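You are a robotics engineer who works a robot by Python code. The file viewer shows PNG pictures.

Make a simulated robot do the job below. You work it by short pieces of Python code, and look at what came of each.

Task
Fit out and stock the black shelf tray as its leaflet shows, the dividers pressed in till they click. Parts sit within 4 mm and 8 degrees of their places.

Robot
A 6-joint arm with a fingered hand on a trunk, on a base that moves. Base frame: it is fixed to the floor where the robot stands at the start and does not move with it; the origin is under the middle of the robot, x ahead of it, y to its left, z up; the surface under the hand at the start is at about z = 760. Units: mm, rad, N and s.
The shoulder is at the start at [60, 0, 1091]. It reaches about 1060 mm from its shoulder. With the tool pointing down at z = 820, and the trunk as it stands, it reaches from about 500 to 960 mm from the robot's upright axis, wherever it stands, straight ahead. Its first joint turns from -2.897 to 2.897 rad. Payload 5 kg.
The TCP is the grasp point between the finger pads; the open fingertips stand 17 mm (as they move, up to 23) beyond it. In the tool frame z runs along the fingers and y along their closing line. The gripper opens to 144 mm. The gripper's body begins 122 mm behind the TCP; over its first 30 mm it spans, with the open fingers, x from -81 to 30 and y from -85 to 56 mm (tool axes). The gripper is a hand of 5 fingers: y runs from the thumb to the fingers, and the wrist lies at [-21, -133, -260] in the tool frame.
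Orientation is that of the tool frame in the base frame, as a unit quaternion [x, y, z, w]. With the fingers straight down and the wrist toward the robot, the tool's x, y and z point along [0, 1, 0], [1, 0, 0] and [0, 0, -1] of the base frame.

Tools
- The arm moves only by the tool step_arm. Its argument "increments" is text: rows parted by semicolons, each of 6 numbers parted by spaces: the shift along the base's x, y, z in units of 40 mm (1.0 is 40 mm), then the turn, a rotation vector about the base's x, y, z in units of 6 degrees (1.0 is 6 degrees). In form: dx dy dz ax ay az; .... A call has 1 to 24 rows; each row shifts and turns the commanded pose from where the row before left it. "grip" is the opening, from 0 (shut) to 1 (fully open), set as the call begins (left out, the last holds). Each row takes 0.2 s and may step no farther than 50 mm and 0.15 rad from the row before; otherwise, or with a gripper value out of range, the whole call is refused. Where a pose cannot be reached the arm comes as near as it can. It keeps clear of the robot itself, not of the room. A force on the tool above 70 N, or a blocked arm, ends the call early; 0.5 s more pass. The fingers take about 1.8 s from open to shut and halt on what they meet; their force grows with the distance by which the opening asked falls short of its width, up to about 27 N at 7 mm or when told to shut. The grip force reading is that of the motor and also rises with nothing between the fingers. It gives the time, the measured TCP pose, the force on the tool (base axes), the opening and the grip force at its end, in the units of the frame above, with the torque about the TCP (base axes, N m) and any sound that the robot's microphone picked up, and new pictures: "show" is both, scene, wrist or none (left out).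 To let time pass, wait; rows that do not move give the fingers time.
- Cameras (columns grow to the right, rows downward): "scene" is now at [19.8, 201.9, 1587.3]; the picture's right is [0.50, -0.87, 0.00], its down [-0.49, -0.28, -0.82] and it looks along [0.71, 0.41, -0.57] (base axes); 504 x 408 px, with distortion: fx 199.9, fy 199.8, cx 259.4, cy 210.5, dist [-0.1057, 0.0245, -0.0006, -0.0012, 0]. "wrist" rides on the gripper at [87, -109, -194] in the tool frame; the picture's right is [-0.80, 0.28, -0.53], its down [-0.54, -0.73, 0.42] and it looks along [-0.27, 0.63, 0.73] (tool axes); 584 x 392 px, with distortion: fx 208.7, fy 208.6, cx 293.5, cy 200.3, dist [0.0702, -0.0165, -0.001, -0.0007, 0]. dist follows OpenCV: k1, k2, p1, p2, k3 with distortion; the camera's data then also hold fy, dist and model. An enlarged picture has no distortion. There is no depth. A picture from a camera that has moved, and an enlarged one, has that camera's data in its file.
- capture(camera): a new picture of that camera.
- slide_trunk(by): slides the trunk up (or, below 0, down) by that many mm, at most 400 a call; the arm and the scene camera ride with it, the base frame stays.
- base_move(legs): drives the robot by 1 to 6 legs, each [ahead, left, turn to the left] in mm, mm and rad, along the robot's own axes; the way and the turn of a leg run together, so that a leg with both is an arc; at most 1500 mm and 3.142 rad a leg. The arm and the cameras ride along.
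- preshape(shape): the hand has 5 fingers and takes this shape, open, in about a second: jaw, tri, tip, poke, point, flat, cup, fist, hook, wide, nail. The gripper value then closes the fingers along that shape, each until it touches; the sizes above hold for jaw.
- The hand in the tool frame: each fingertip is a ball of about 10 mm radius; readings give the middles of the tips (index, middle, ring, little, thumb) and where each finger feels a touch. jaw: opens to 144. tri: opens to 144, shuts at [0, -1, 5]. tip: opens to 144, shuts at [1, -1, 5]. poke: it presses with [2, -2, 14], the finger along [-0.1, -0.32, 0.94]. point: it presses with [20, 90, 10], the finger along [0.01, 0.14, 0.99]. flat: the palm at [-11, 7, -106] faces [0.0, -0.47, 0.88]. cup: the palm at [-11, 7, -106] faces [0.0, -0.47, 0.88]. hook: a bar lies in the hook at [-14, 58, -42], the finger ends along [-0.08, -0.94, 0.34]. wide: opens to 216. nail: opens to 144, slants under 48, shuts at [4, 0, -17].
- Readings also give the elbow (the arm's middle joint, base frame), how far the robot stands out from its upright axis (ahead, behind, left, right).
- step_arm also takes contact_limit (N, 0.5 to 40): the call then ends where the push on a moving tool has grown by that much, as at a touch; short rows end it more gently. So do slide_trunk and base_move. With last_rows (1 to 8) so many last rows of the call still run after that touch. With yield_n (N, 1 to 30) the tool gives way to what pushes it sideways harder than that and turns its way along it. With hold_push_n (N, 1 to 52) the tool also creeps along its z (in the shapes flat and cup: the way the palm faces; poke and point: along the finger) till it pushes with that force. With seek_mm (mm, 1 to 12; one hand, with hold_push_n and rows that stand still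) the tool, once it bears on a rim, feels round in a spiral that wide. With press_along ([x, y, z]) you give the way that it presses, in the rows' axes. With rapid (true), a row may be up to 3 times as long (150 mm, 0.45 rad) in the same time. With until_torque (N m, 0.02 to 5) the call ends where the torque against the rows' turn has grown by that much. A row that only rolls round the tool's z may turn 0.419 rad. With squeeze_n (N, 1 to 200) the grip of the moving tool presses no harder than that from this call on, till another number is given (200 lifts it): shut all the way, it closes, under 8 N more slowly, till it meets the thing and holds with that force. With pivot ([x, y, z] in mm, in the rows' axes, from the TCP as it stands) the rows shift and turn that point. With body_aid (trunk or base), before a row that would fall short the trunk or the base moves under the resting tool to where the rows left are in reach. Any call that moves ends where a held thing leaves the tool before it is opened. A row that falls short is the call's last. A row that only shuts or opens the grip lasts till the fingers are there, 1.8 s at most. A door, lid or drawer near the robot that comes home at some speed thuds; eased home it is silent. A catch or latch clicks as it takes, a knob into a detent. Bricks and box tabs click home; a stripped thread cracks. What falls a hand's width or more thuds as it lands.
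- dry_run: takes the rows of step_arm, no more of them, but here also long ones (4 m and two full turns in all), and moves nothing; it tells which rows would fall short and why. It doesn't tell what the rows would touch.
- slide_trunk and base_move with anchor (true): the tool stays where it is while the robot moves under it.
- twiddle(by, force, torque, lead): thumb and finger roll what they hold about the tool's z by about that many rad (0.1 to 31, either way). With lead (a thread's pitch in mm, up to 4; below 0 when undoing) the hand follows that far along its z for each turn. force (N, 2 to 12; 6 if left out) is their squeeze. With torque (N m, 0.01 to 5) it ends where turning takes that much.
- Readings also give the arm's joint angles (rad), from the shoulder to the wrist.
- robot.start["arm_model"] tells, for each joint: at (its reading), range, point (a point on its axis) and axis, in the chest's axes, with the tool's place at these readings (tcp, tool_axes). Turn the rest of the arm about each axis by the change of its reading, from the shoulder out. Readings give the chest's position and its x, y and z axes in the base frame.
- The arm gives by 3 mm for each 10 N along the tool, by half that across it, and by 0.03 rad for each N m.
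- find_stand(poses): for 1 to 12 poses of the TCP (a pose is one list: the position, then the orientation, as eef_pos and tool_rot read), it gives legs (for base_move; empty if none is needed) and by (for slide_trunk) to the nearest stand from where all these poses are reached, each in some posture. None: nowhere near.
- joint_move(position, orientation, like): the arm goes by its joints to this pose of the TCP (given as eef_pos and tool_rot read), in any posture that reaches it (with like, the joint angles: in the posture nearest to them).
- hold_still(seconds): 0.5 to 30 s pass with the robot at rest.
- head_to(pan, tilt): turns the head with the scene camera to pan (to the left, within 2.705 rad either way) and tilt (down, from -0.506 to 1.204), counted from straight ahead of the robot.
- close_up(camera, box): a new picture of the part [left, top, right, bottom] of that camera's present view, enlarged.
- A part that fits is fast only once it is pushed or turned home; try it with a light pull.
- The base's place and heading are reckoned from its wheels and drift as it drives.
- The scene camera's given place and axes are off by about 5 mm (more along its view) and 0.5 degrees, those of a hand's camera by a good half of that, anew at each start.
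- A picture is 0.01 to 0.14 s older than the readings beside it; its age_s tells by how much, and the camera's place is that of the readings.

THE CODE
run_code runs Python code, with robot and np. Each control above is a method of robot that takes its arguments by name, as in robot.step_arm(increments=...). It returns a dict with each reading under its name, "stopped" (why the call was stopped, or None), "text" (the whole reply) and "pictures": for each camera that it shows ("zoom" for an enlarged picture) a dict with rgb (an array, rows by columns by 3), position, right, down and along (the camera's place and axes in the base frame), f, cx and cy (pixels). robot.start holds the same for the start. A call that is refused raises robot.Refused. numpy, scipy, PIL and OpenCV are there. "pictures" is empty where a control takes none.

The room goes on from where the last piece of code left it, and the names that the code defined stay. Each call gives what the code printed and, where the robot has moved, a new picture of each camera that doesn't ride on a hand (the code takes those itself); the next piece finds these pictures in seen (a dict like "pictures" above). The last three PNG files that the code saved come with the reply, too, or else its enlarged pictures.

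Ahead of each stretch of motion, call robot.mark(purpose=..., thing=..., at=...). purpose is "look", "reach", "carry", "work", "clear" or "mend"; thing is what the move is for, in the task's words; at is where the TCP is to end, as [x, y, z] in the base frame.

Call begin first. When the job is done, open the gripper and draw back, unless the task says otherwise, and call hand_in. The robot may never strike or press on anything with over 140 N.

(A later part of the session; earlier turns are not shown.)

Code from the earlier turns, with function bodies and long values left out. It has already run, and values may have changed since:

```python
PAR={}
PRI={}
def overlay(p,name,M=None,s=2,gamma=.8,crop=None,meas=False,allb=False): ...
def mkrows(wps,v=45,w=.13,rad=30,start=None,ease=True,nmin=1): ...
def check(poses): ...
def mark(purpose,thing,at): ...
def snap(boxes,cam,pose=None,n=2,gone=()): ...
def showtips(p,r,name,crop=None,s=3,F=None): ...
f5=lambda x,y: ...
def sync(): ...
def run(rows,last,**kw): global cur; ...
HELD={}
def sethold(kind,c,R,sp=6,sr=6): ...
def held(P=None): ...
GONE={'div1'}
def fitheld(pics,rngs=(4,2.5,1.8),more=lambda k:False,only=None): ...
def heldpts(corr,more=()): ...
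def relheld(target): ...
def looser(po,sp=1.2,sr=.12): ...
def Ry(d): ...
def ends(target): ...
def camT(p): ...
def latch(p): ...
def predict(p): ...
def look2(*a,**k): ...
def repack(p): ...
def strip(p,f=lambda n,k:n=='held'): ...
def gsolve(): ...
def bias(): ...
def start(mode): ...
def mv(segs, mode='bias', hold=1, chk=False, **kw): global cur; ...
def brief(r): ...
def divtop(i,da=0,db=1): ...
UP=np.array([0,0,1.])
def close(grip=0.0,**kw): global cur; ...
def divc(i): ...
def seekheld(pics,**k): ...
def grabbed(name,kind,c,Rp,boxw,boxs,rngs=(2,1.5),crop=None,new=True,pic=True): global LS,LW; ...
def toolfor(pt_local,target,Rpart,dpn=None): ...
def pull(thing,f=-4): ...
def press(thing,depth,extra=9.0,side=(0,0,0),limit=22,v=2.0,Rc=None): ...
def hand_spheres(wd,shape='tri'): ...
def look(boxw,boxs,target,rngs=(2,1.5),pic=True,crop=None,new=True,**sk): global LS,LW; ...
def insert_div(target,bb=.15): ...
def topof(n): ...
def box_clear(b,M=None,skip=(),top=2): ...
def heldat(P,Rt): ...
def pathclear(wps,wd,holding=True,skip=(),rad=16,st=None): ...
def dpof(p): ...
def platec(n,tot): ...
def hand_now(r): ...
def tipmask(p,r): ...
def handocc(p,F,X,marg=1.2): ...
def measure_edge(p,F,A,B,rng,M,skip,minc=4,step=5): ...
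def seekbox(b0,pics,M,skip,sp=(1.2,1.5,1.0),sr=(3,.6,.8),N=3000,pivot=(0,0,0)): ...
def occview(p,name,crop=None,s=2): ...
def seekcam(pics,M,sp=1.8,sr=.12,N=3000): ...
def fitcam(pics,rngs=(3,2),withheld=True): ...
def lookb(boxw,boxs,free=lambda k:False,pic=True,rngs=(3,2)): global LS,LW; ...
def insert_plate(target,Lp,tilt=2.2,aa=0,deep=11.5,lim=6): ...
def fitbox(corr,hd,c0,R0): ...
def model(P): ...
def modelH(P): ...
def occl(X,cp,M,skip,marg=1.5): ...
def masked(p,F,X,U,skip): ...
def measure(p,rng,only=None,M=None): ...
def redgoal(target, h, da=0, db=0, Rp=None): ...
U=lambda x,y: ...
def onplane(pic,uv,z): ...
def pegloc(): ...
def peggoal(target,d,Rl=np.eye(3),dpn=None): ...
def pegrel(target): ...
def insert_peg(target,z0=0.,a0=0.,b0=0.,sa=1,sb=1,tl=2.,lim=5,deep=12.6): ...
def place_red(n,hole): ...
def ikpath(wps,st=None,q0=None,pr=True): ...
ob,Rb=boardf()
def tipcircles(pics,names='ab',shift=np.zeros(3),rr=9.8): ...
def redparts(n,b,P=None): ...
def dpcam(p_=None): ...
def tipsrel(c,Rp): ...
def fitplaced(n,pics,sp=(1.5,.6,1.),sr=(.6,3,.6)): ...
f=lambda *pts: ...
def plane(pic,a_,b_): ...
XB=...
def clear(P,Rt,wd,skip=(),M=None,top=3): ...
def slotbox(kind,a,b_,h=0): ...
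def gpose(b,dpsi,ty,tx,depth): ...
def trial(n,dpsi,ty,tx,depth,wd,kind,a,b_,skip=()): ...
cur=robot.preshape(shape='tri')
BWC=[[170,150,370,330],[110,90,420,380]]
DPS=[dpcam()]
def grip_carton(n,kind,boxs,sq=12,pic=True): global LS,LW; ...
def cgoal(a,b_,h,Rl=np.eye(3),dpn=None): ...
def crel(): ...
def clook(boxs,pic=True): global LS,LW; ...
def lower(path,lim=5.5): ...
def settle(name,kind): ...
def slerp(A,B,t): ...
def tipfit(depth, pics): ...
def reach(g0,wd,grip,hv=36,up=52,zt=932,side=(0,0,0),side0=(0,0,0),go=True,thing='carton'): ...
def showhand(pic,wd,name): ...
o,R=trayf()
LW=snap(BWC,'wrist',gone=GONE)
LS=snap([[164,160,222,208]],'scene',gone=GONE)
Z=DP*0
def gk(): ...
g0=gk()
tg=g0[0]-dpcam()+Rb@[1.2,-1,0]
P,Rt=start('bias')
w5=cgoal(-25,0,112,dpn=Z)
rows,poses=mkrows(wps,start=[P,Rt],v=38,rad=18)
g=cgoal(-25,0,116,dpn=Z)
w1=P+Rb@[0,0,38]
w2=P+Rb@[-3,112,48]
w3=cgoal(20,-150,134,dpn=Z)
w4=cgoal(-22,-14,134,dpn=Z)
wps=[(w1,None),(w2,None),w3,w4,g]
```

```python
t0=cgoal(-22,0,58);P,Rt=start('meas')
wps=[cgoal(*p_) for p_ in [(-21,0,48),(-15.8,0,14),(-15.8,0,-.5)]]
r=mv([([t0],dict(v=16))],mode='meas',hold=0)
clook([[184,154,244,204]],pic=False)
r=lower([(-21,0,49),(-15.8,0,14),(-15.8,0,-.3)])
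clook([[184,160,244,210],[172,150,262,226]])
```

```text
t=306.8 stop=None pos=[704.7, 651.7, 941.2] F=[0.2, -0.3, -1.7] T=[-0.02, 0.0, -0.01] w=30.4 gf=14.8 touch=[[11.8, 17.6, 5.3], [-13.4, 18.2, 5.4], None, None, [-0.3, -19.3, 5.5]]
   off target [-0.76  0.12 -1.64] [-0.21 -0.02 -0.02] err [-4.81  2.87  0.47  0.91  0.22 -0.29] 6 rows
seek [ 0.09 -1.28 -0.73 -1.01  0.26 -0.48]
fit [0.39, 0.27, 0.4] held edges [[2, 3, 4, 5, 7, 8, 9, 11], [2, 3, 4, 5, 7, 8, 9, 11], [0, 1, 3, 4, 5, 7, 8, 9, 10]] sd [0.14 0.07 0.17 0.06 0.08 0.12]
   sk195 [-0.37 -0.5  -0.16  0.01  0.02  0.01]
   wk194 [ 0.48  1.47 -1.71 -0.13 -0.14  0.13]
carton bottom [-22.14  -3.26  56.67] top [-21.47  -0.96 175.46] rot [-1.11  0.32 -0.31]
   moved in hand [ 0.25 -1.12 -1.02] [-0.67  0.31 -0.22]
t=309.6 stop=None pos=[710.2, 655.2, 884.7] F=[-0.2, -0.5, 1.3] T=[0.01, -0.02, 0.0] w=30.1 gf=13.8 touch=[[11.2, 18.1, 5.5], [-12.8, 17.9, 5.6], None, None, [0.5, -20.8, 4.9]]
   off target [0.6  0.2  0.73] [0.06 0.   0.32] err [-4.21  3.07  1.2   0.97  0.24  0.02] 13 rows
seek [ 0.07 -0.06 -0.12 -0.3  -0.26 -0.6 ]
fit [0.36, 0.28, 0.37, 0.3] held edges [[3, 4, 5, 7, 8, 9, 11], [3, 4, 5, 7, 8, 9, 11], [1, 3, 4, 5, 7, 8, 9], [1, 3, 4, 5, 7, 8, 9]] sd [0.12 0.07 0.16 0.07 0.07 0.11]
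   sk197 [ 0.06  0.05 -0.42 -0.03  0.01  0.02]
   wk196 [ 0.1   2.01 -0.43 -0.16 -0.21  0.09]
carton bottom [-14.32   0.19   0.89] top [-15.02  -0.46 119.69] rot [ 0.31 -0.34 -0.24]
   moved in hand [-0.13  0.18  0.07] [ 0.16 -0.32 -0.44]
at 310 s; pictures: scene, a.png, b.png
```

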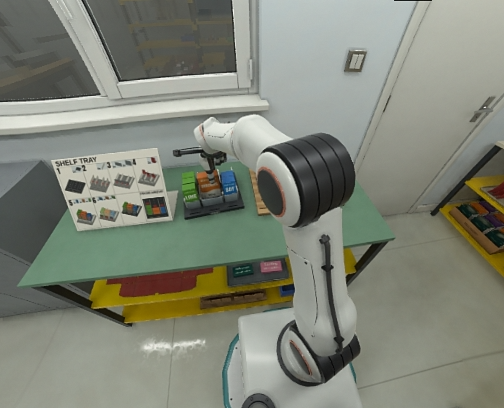

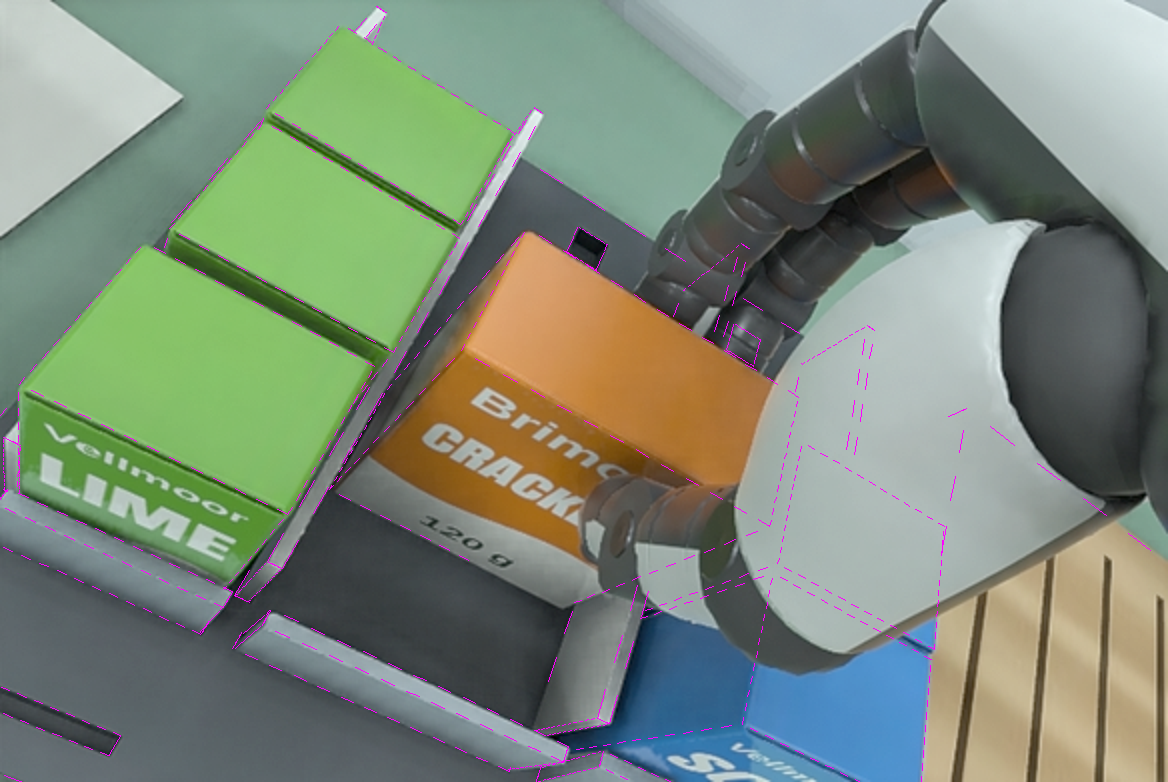

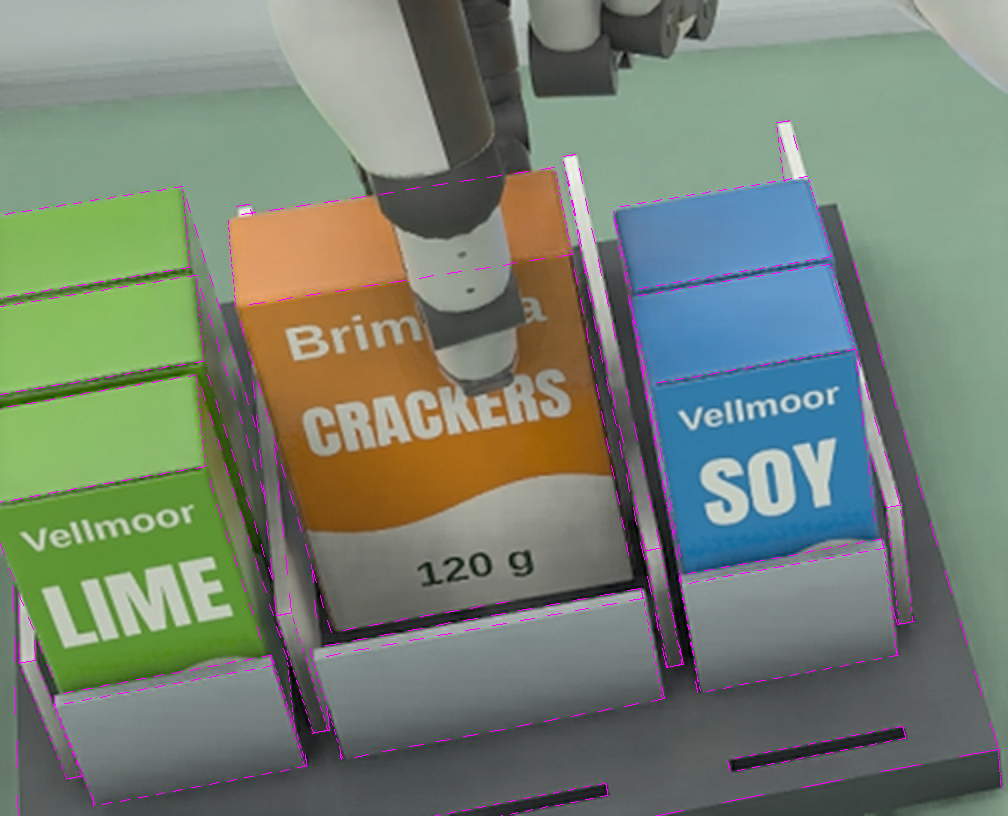

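```python
PAR['kH']=119.6;PRI['kH']=(119.6,.2)
settle('K1','k')
mark('clear','cracker box',np.array(cur['eef_pos'])+45*UP)
close(0.72)
DP=np.mean(DPS[-5:],0);M=model(PAR)
g0=gpose(M['cr1'],90,-2.5,-1,7);g1=gpose(slotbox('k',-56,0,7),90,-2.5,-1,7)
ikpath([(g0[0]+40*UP,g0[1]),g0,(g1[0]+110*UP,g1[1]),g1]);print(clear(*g1,84,top=4))
r=reach(g0,103,None,zt=940,up=50,hv=32,side=(-6,16,0),thing='second cracker box')
dp=lookb(BWC,[[268,140,318,184],[244,136,340,216]],free=lambda k:k in('cr1x','cr1y','cr1t'))
print([PAR['cr1'+k] for k in 'xyt'],dpcam());tipsrel(topof('cr1'),model(PAR)['cr1'][1]);print(cur['fingertips'])
```

```text
K1 [-14.67  -0.13] -0.2440819156192202
t=311.5 stop=None pos=[710.9, 655.9, 883.1] F=[0.5, -0.4, 0.2] T=[-0.01, 0.0, 0.0] w=103.1 gf=0.0 mean force=[0.17, -0.17, 0.48]
    [885. 309. 929.] err 0.0 [ 0.31  0.55  1.19  0.19  1.02 -1.14]
    [885. 309. 889.] err 0.0 [ 0.31  0.57  1.27  0.26  0.92 -1.16]
    [ 668.  655. 1008.] err 0.0 [-0.18  0.66  0.83  0.06  1.88 -2.09]
    [668. 655. 898.] err 0.0 [-0.18  0.65  1.12  0.21  1.59 -2.14]
[(3.9, 'K1', [-13.0, 52.0, 6.0]), (3.9, 'S1', [0.0, -53.0, 5.0]), (4.4, 'L3', [12.0, 52.0, 6.0]), (7.4, 'L2', [-13.0, 52.0, 6.0])]
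hand [(19.7, 'cr1'), (31.3, 'S1'), (32.2, 'K1'), (44.3, 'S2')] part []
ik err 0.0 min [-0.36  0.31  1.21 -0.41  0.66 -1.14] max [0.31 0.55 1.57 0.2  1.01 0.27] step [0.08 0.05 0.08 0.1  0.07 0.17]
t=314.9 stop=None pos=[883.9, 307.1, 923.2] F=[-0.3, -0.7, -0.1] T=[-0.02, 0.01, -0.01] w=103.2 gf=0.0
   off target [ 1.11  0.01 -1.29] [-0.11 -0.28 -0.29] err [-2.58  2.75 -0.31  0.64  0.34 -0.53] 13 rows
fit [0.18, 0.17, 0.39, 0.11] [ 1.32  0.56  0.56 -0.08 -0.03 -0.01] dp [1.41 0.29 0.65]
[np.float64(883.9810448552904), np.float64(308.2070459266898), np.float64(-54.320103848407506)] [ 2.07  0.04 -3.39]
index [-8.62 62.97 23.87]
middle [15.5  63.1  26.04]
thumb [  2.45 -62.52  24.19]
[[11.3, 61.8, 6.1], [-12.9, 62.1, 5.1], [-34.6, -10.0, -77.5], [-52.0, -11.7, -87.3], [-0.6, -63.6, 3.8]]
at 315 s; pictures: scene, a.png, b.png
```

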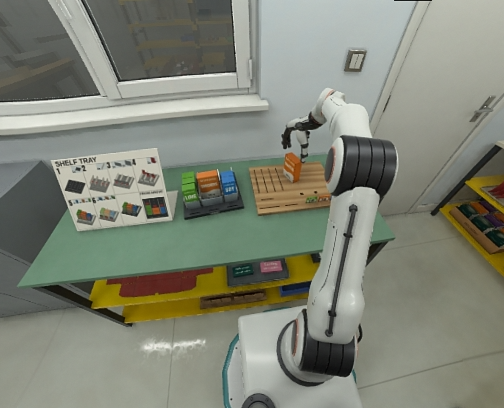

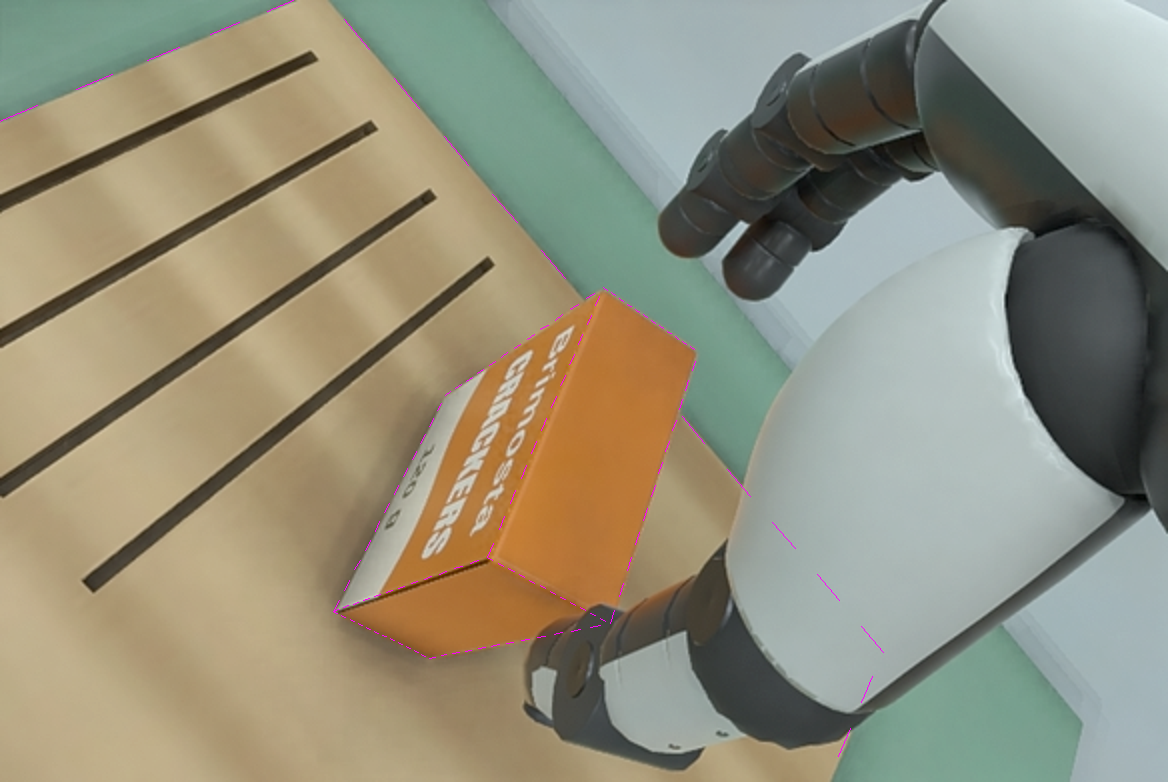

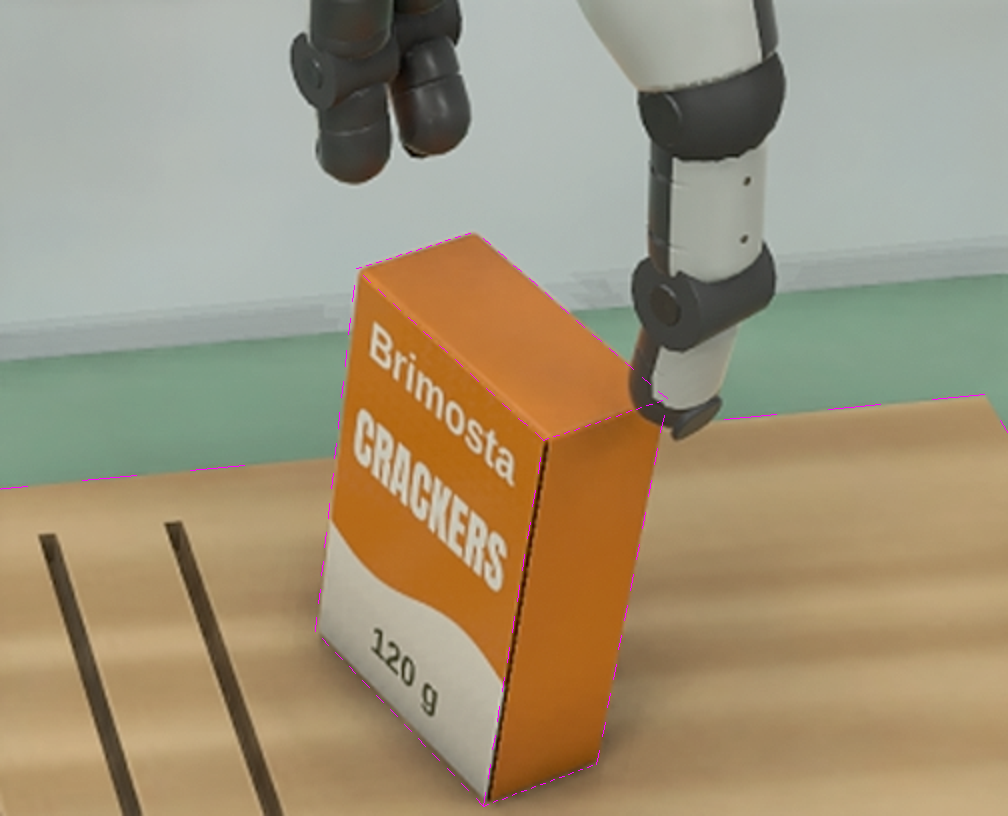

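```python
g0=gpose(model(PAR)['cr1'],90,-2,-1,7.5);tg=g0[0]-dpcam()
r=mv([([(tg+16*UP,g0[1]),(tg,g0[1])],dict(v=11,rad=5))],mode='meas',hold=1)
dp=lookb(BWC,[[268,140,318,184]],pic=False);tipsrel(topof('cr1'),model(PAR)['cr1'][1])
HELD['dp']=dpcam();tipcircles([LW[0],LS[0]])
```

```text
t=316.4 stop=None pos=[881.5, 309.7, 891.6] F=[-0.9, -0.4, 0.4] T=[-0.01, -0.04, -0.01] w=103.2 gf=0.0
   off target [-1.05  0.86  0.14] [0.51 0.19 0.31] err [-3.63  3.6  -0.17  1.14  0.54 -0.23] 6 rows
fit [0.14, 0.17, 0.42] [ 0.52  0.32  0.95 -0.11 -0.12 -0.07] dp [ 0.92 -0.24  1.28]
index [-12.62  61.81  -7.24]
middle [11.54 62.22 -5.61]
thumb [ -0.05 -63.55  -7.13]
at 316 s; pictures: scene, z.png, a.png, b.png
```

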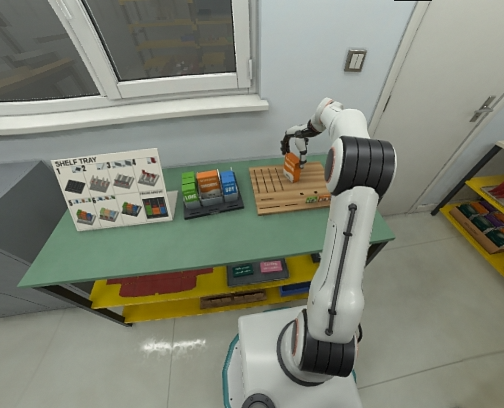

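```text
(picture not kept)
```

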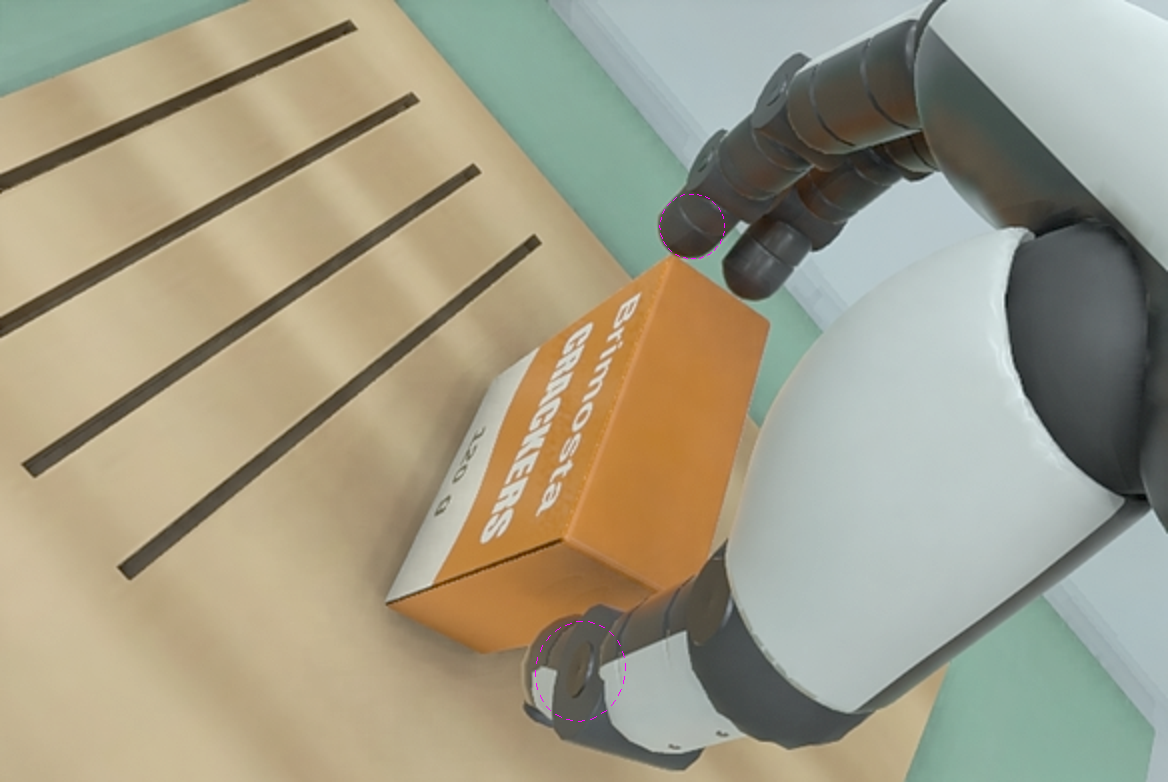

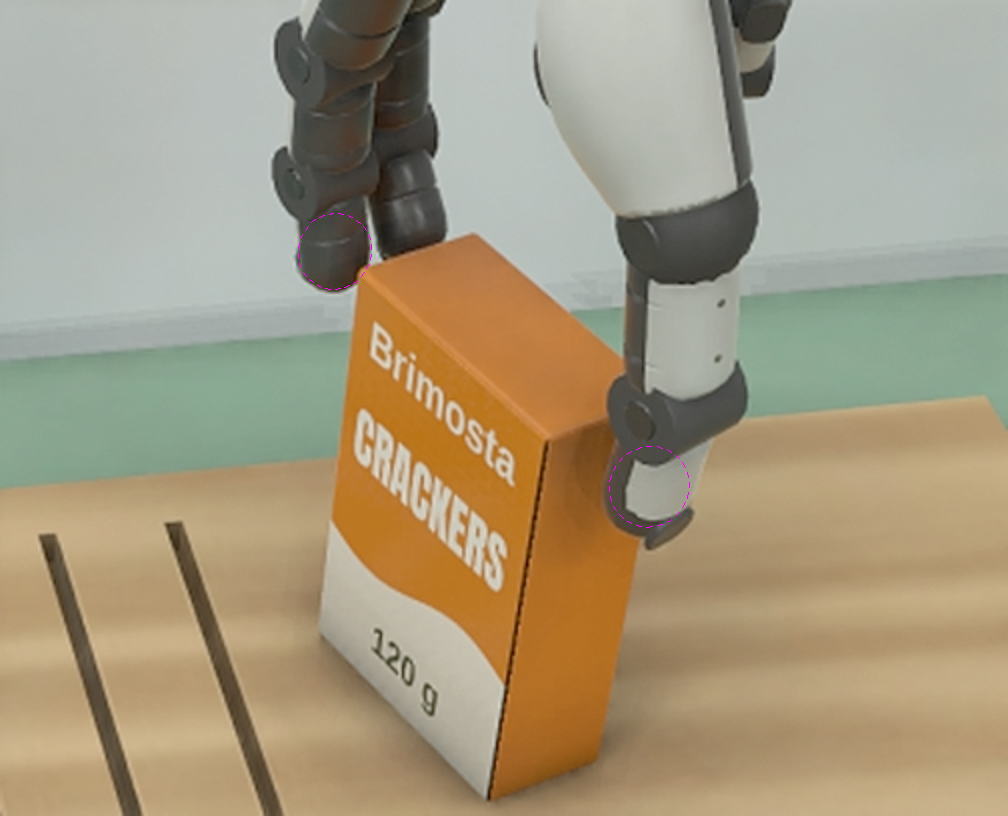

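```python
P,Rt=start('meas')
r=mv([([(P-1.2*UP,None)],dict(v=2,ease=False))],mode='meas',hold=6,grip=0.0,squeeze_n=15)
_cl=close;close=lambda *a,**k:None
try: grip_carton('cr1','k',[[268,140,318,184]],sq=15)
finally: close=_cl
P,Rt=start('bias');g=cgoal(-62,0,116,dpn=Z)
w1=P+Rb@[-6,6,70];w3=cgoal(-66,-165,134,dpn=Z);w4=cgoal(-64,-14,134,dpn=Z)
wps=[(w1,None),w3,w4,g];pathclear(wps,84,rad=20)
rows,poses=mkrows(wps,start=[P,Rt],v=34,w=.11,rad=20);print(len(rows));check(poses)
```

```text
t=318.2 stop=None pos=[881.0, 310.0, 891.7] F=[-0.1, 0.8, 0.2] T=[-0.01, -0.01, -0.02] w=78.8 gf=15.5 mean force=[0.11, -0.04, -0.11] touch=[[12.0, 41.4, 4.6], [-12.3, 42.0, 4.5], None, None, [0.3, -42.7, 3.7]]
   off target [-0.5  0.3  1.3] [0. 0. 0.] err [-4.13  3.9   1.13  1.14  0.54 -0.23] 7 rows
[[11.7, 49.8, 5.3], [-11.5, 49.4, 5.1], [-34.5, -10.7, -86.4], [-50.5, -10.3, -96.1], [0.9, -50.9, 4.0]]
seek [ 0.3   0.28 -1.07 -0.07  0.07 -0.38]
fit [0.21, 0.18, 0.28] held edges [[1, 3, 5, 7, 8, 9, 10], [1, 3, 5, 7, 8, 9, 10], [1, 3, 5, 7, 8, 10]] sd [0.41 0.26 0.27 0.08 0.13 0.11]
   sk203 [-0.16 -0.06 -0.19  0.02  0.03 -0.04]
   wk202 [ 2.66  0.33 -0.15 -0.14  0.06  0.08]
moved [ 0.87  1.44 -1.78] [-0.07  0.21  0.19]
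index [-13.41  49.01  -6.14]
middle [ 9.78 48.65 -5.27]
thumb [ -2.38 -51.68  -6.64]
hand [(105.9, 'K1'), (110.0, 'sill'), (113.6, 'board'), (115.3, 'leaf')] part [(7.9, 'board'), (9.3, 'K1'), (17.1, 'L3'), (17.1, 'S1')]
21
ik err 0.0 min [-0.18  0.5   0.77 -0.09  0.97 -2.4 ] max [ 0.31  0.67  1.26  0.25  2.18 -1.14] step [0.05 0.03 0.06 0.05 0.11 0.12]
at 318 s; pictures: scene, a.png, b.png
```

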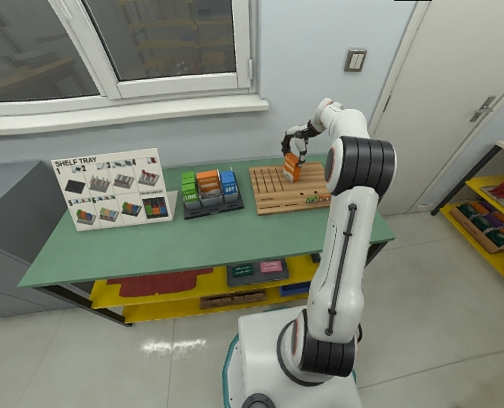

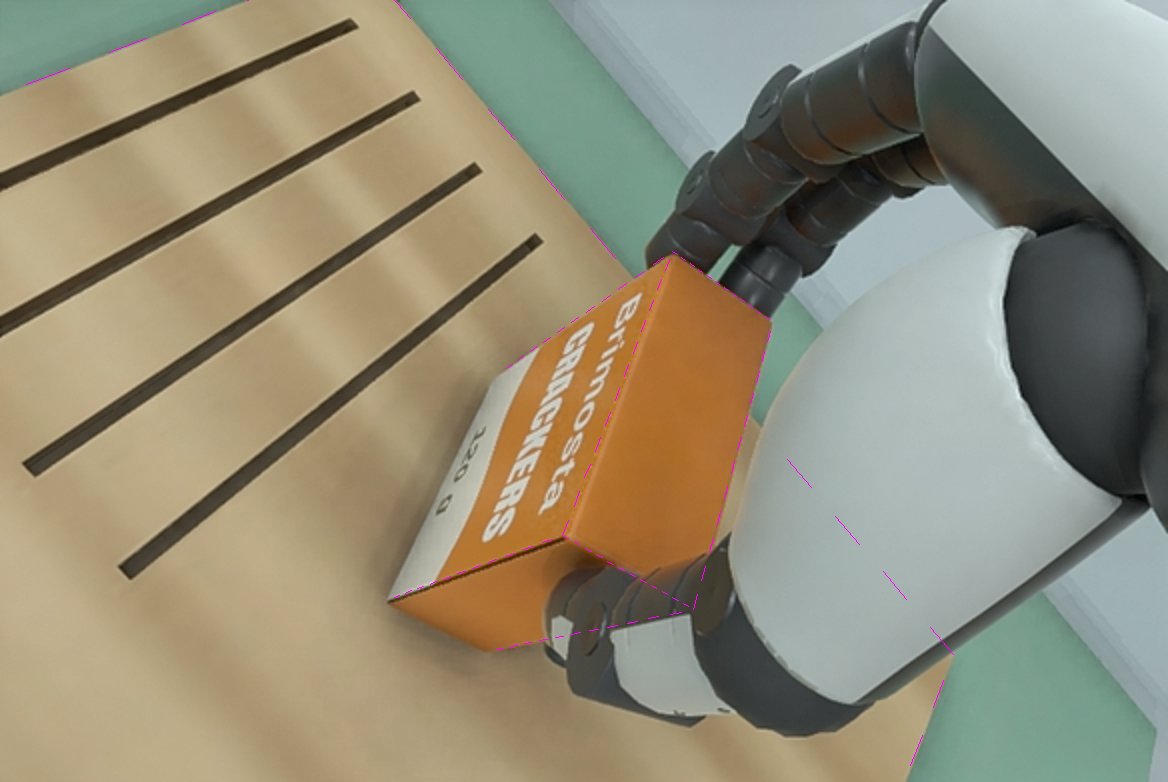

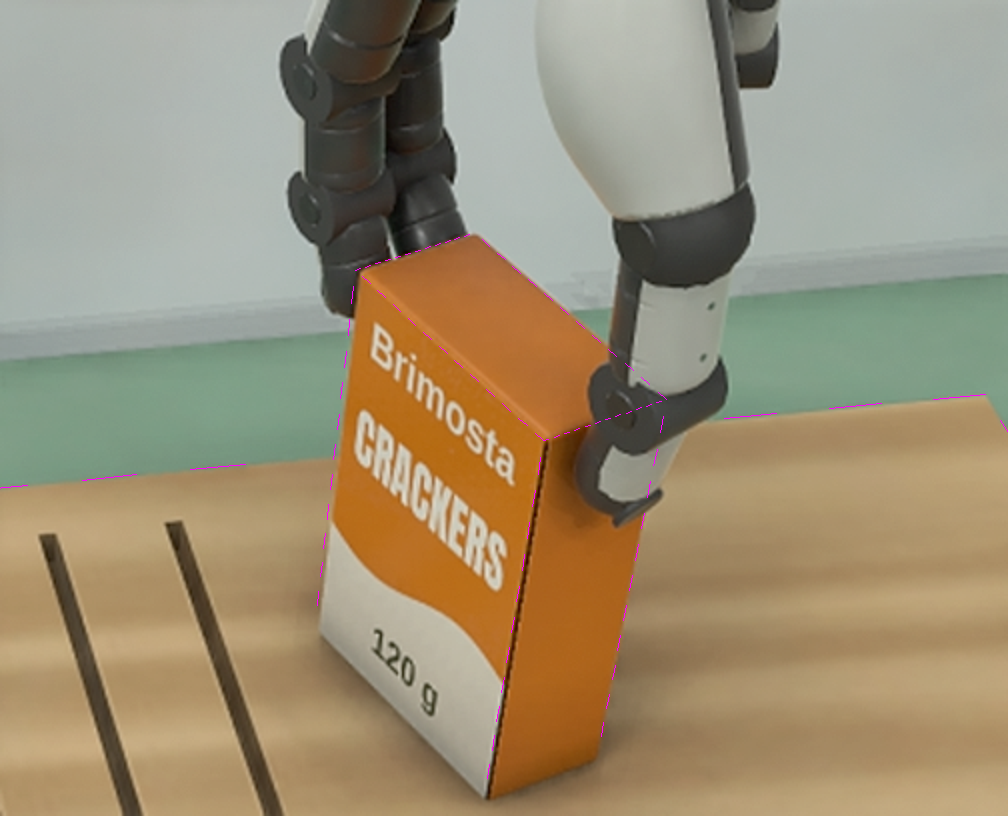

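```python
g=cgoal(-104,0,58,dpn=Z)
w1=P+Rb@[-10,8,45];w3=cgoal(-118,-160,68,dpn=Z);w4=cgoal(-122,-30,66,dpn=Z)
wps=[(w1,None),w3,w4,g];pathclear(wps,84,rad=22)
mark('carry','second cracker box to the middle lane',cgoal(-56,0,6,dpn=Z)[0])
r=mv([(wps,dict(v=36,w=.115,rad=22))],chk=True)
clook([[184,160,244,210],[172,150,262,226]]);h=held();tipsrel(h[0]+h[1][:,2]*h[2][2],h[1])
```

```text
hand [(63.2, 'L3'), (66.3, 'S1'), (72.9, 'K1'), (82.4, 'L2')] part [(7.6, 'board'), (16.0, 'L3'), (17.3, 'S1'), (19.0, 'P2')]
ik err 0.0 min [-0.19  0.41  1.26  0.08  0.96 -2.39] max [ 0.31  0.54  1.33  0.29  1.84 -1.17] step [0.06 0.04 0.04 0.04 0.08 0.13]
t=323.2 stop=None pos=[622.0, 633.7, 952.2] F=[0.2, -0.4, -1.9] T=[0.02, -0.02, 0.0] w=78.8 gf=15.1 touch=[[11.5, 41.1, 6.1], [-11.9, 41.8, 5.3], None, None, [0.6, -42.5, 5.1]]
   off target [ 0.25  0.11 -1.18] [ 0.01 -0.19 -0.2 ] err [-3.7   3.17 -0.41 -0.04  0.87 -0.49] 20 rows
seek [-0.64  0.02  2.2   0.13 -0.5  -0.29]
fit [0.21, 0.27, 0.37, 0.32] held edges [[0, 1, 3, 4, 5, 7, 8, 9, 10], [0, 1, 3, 4, 5, 7, 8, 9, 10], [1, 3, 4, 5, 7, 8, 9], [1, 3, 4, 5, 7, 8, 9]] sd [0.14 0.1  0.17 0.06 0.07 0.1 ]
   sk205 [-0.    0.01 -0.85 -0.02 -0.01  0.02]
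   wk204 [-0.57  1.1   0.93 -0.04 -0.15 -0.09]
carton bottom [-102.57    1.39   58.37] top [-102.93    0.88  177.97] rot [ 0.25 -0.17 -0.39]
   moved in hand [-0.28 -0.01  0.53] [ 0.32  0.01 -0.22]
index [-13.3   49.26  -6.93]
middle [ 9.98 48.08 -5.66]
thumb [ -2.49 -52.87  -8.23]
at 323 s; pictures: scene, a.png, b.png
```

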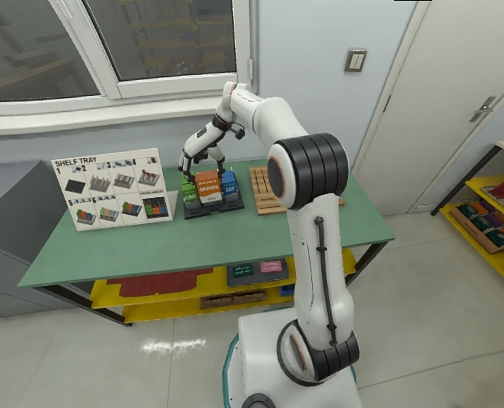

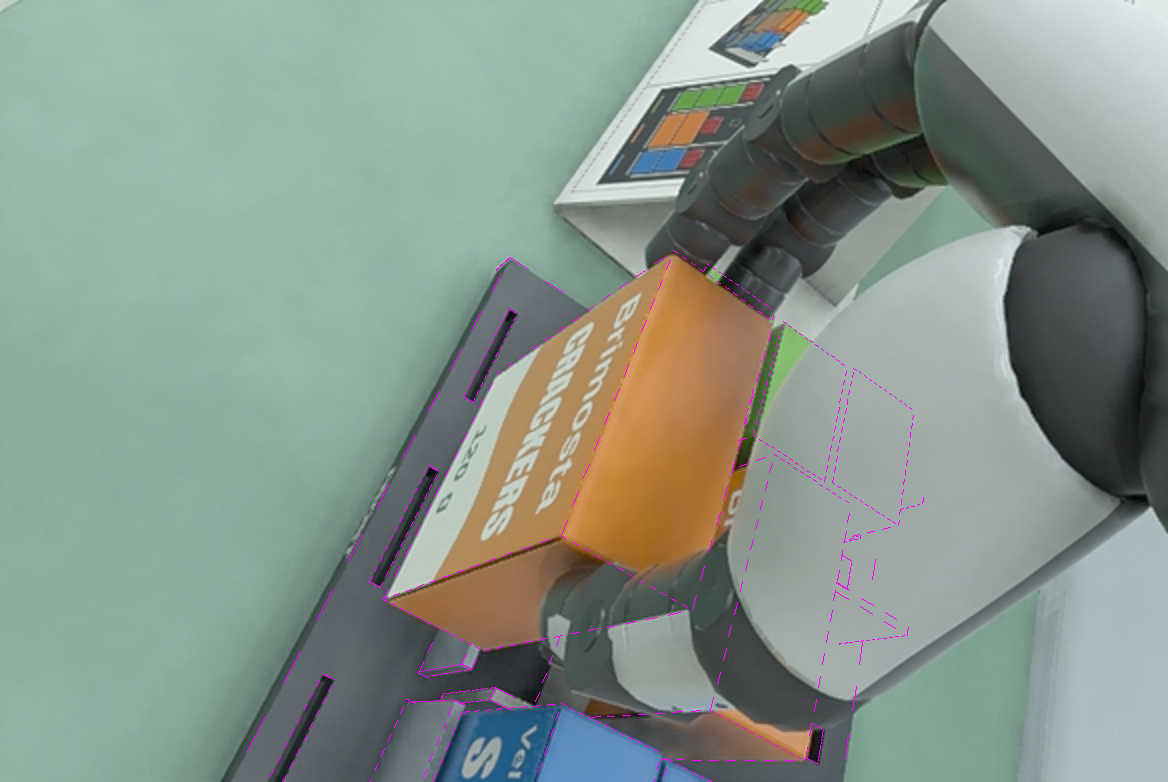

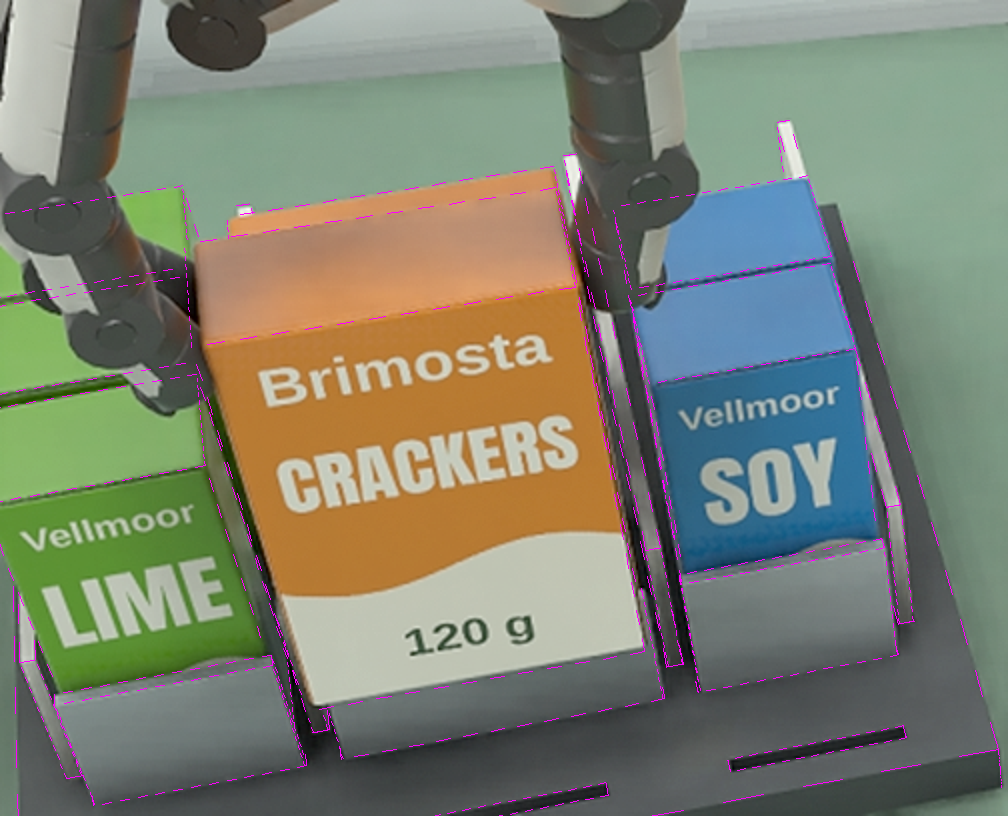

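```python
t0=cgoal(-58.5,0,52)
r=mv([([cgoal(-85,0,56),t0],dict(v=14,rad=6))],mode='meas',hold=0)
clook([[184,156,244,206]],pic=False)
r=lower([(-56,0,46),(-56,0,30),(-56.2,0,9)],lim=3)
clook([[184,160,244,210],[172,150,262,226]]);h=held();tipsrel(h[0]+h[1][:,2]*h[2][2],h[1])
```

```text
t=324.5 stop=None pos=[662.4, 650.5, 945.4] F=[-0.2, 0.2, -1.1] T=[-0.02, 0.0, 0.0] w=78.4 gf=15.2 touch=[[12.4, 41.6, 4.7], [-12.2, 42.3, 4.8], None, None, [0.1, -43.5, 5.3]]
   off target [-0.88  0.32 -0.44] [-0.03  0.33  0.3 ] err [-4.58  3.49 -0.85 -0.08  1.2  -0.19] 5 rows
seek [-0.4  -0.72  1.44  0.02 -0.23 -0.06]
fit [0.25, 0.32, 0.37] held edges [[0, 1, 3, 4, 5, 7, 8, 9, 10], [0, 1, 3, 4, 5, 7, 8, 9, 10], [1, 3, 4, 5, 7, 8]] sd [0.1  0.1  0.16 0.07 0.07 0.1 ]
   sk207 [ 0.17  0.02 -0.51 -0.04  0.    0.03]
   wk206 [-1.29  0.98  0.97 -0.01 -0.14 -0.03]
carton bottom [-59.8    0.14  51.67] top [-58.9   -0.14 171.26] rot [0.13 0.43 0.18]
   moved in hand [ 0.09 -0.25 -0.38] [-0.02  0.18 -0.03]
t=326.7 stop=None pos=[665.6, 650.6, 903.9] F=[0.3, -0.3, -2.0] T=[-0.01, -0.03, 0.05] w=78.4 gf=14.8 touch=[[11.9, 41.7, 5.2], [-13.1, 41.5, 5.3], None, None, [0.1, -42.7, 5.0]]
   off target [ 0.79 -1.09  1.2 ] [-0.04 -0.13  0.17] err [-3.8   2.4   0.35 -0.12  1.06 -0.03] 10 rows
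seek [-1.15 -1.56  1.12 -0.8   0.6  -0.52]
fit [0.34, 0.34, 0.44, 0.33] held edges [[1, 3, 5, 7, 8, 9], [1, 3, 5, 7, 8, 9], [1, 3, 5, 7, 9, 10], [1, 3, 5, 7, 8, 9, 10]] sd [0.12 0.12 0.15 0.11 0.12 0.1 ]
   sk209 [ 0.1   0.21 -0.71 -0.05 -0.01  0.02]
   wk208 [-0.49  0.51 -1.37  0.02 -0.16  0.03]
carton bottom [-58.39  -3.67   9.74] top [-57.03  -1.48 129.31] rot [-1.05  0.65 -0.31]
   moved in hand [-1.55 -2.01  1.55] [-1.05  0.78 -0.47]
index [-13.26  50.41  -7.48]
middle [11.   51.89 -6.55]
thumb [ -0.18 -50.76  -9.87]
at 327 s; pictures: scene, a.png, b.png
```

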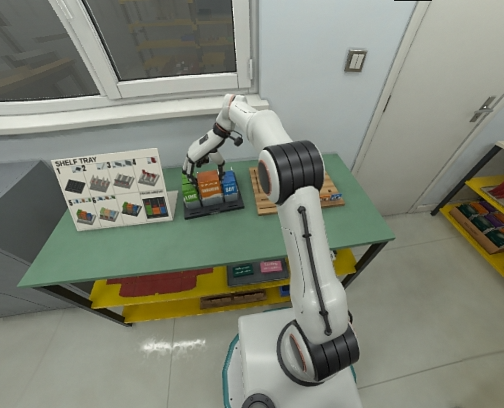

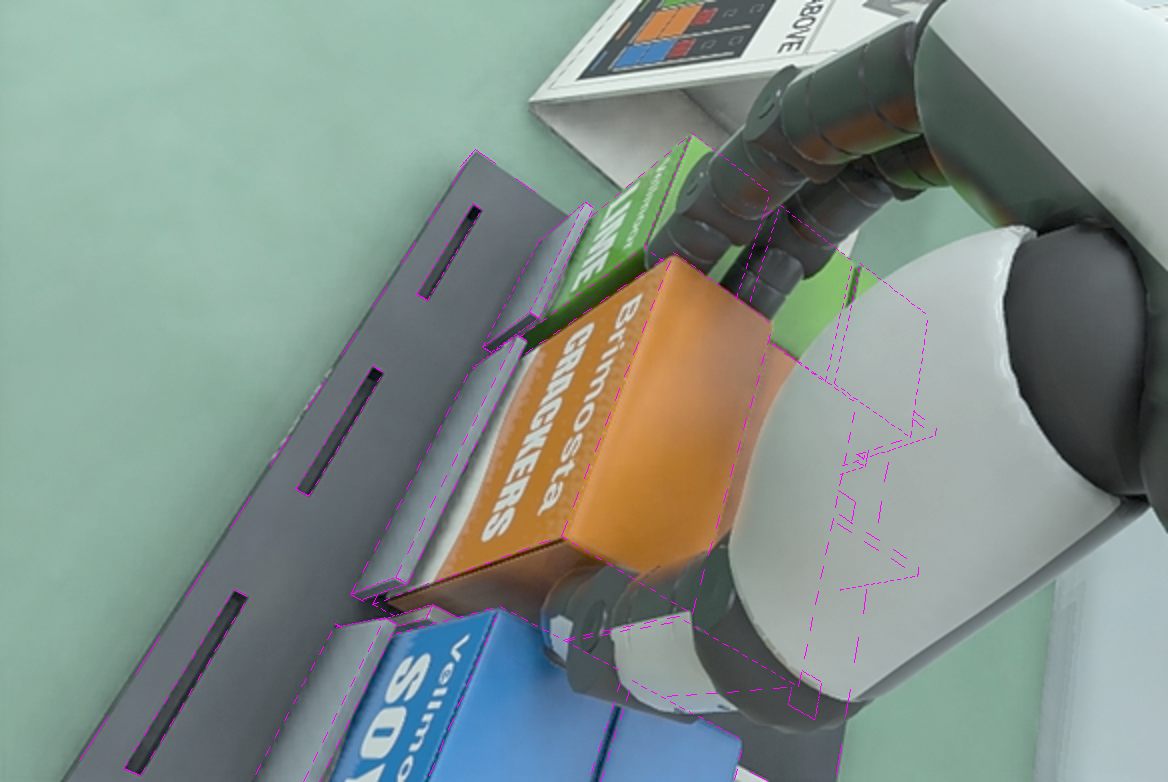

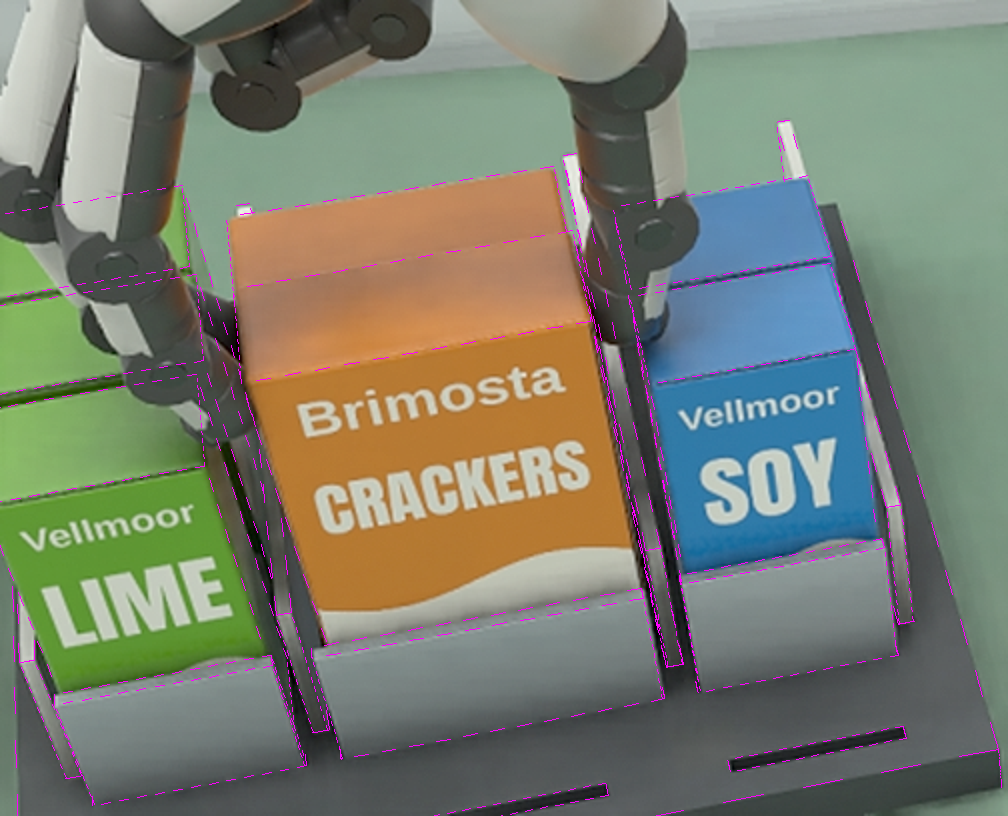

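```python
P,Rt=start('meas')
r=mv([([(P+R@[0,.8,-1.8],None)],dict(v=1,ease=False))],mode='meas',contact_limit=1.5)
mark('clear','second cracker box',np.array(cur['eef_pos'])+40*UP)
close(0.68);print(cur['text'])
b0=slotbox('k',-56.5,0);LW=snap(BWC,'wrist',gone=GONE);LS=snap([[184,160,244,210],[172,150,262,226]],'scene',gone=GONE);looser(LW[0]['pose'])
for p_ in LW+LS: tipmask(p_,cur)
fitcam(LW+LS,withheld=False);sethold('k',b0[0],b0[1],1,1);seekheld(LW+LS,sp=(1.5,1.5,.3),sr=(.3,.3,1));fitheld(LW+LS,(2,1.5));crel();settle('K2','k')
overlay(LW[0],'a');overlay(LS[0],'b')
```

```text
t=327.5 stop=None pos=[665.4, 652.6, 900.1] F=[0.5, -0.8, -1.6] T=[0.01, 0.04, -0.01] w=78.4 gf=14.9 touch=[[11.6, 41.9, 5.5], [-13.7, 41.6, 5.0], None, None, [-0.2, -43.0, 6.0]]
   off target [ 0.11  1.26 -2.  ] [0. 0. 0.] err [-3.68  3.66 -1.65 -0.12  1.06 -0.03] 3 rows
t=329.0 stop=None pos=[665.6, 652.6, 900.5] F=[0.8, 0.0, 0.1] T=[-0.02, -0.01, 0.01] w=100.3 gf=0.0 mean force=[0.04, -0.07, -0.43]
time_s: 329.0
eef_pos: [665.6, 652.6, 900.5]
tool_rot: [-0.204, 0.979, 0.011, 0.016]
force: [0.8, 0.0, 0.1]
mean force: [0.04, -0.07, -0.43]
ft_torque: [-0.02, -0.01, 0.01]
gripper_width: 100.3
grip_force: 0.0
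shape: tri
fingertips: [[12.0, 57.6, 6.5], [-13.3, 59.6, 6.3], [-35.8, -10.0, -80.9], [-51.5, -11.2, -90.2], [0.1, -60.3, 5.4]]
joint angles: [-0.182, 0.641, 0.0, 1.121, 0.192, 1.62, -2.147]
elbow: [364.9, 340.6, 1200.4]
joints allow a turn about the tool's z of: [1.222, -0.524]
trunk travel left (down, up): [-350.0, 240.0]
robot x, y, heading: [91.7, 215.3, 0.291]
stands out: [766.0, 319.0, 356.0, 319.0]
chest position: [91.1, 217.2, 940.4]
chest axes: [[0.9584, 0.2855, -0.0015], [-0.2855, 0.9584, -0.0009], [0.0012, 0.0013, 1.0]]
head pan, tilt: [-0.15, 0.85]
seek [-2.37 -0.84 -0.14 -0.3  -0.02  0.19]
fit [0.25, 0.3, 0.35, 0.29] held edges [[1, 3, 5, 7, 8, 9], [1, 3, 5, 7, 8, 9], [1, 3, 5, 7, 8, 9], [1, 3, 5, 7, 8, 9]] sd [0.13 0.14 0.14 0.13 0.14 0.11]
   wk210 [-0.5   0.66 -0.43  0.15 -0.16  0.01]
   sk211 [ 0.05  0.24 -0.64 -0.05 -0.01  0.02]
carton bottom [-59.19  -1.25  -0.05] top [-58.96  -0.67 119.55] rot [-0.28  0.11  0.27]
K2 [-59.07  -0.96] 0.2722077803297751
at 329 s; pictures: scene, a.png, b.png
```

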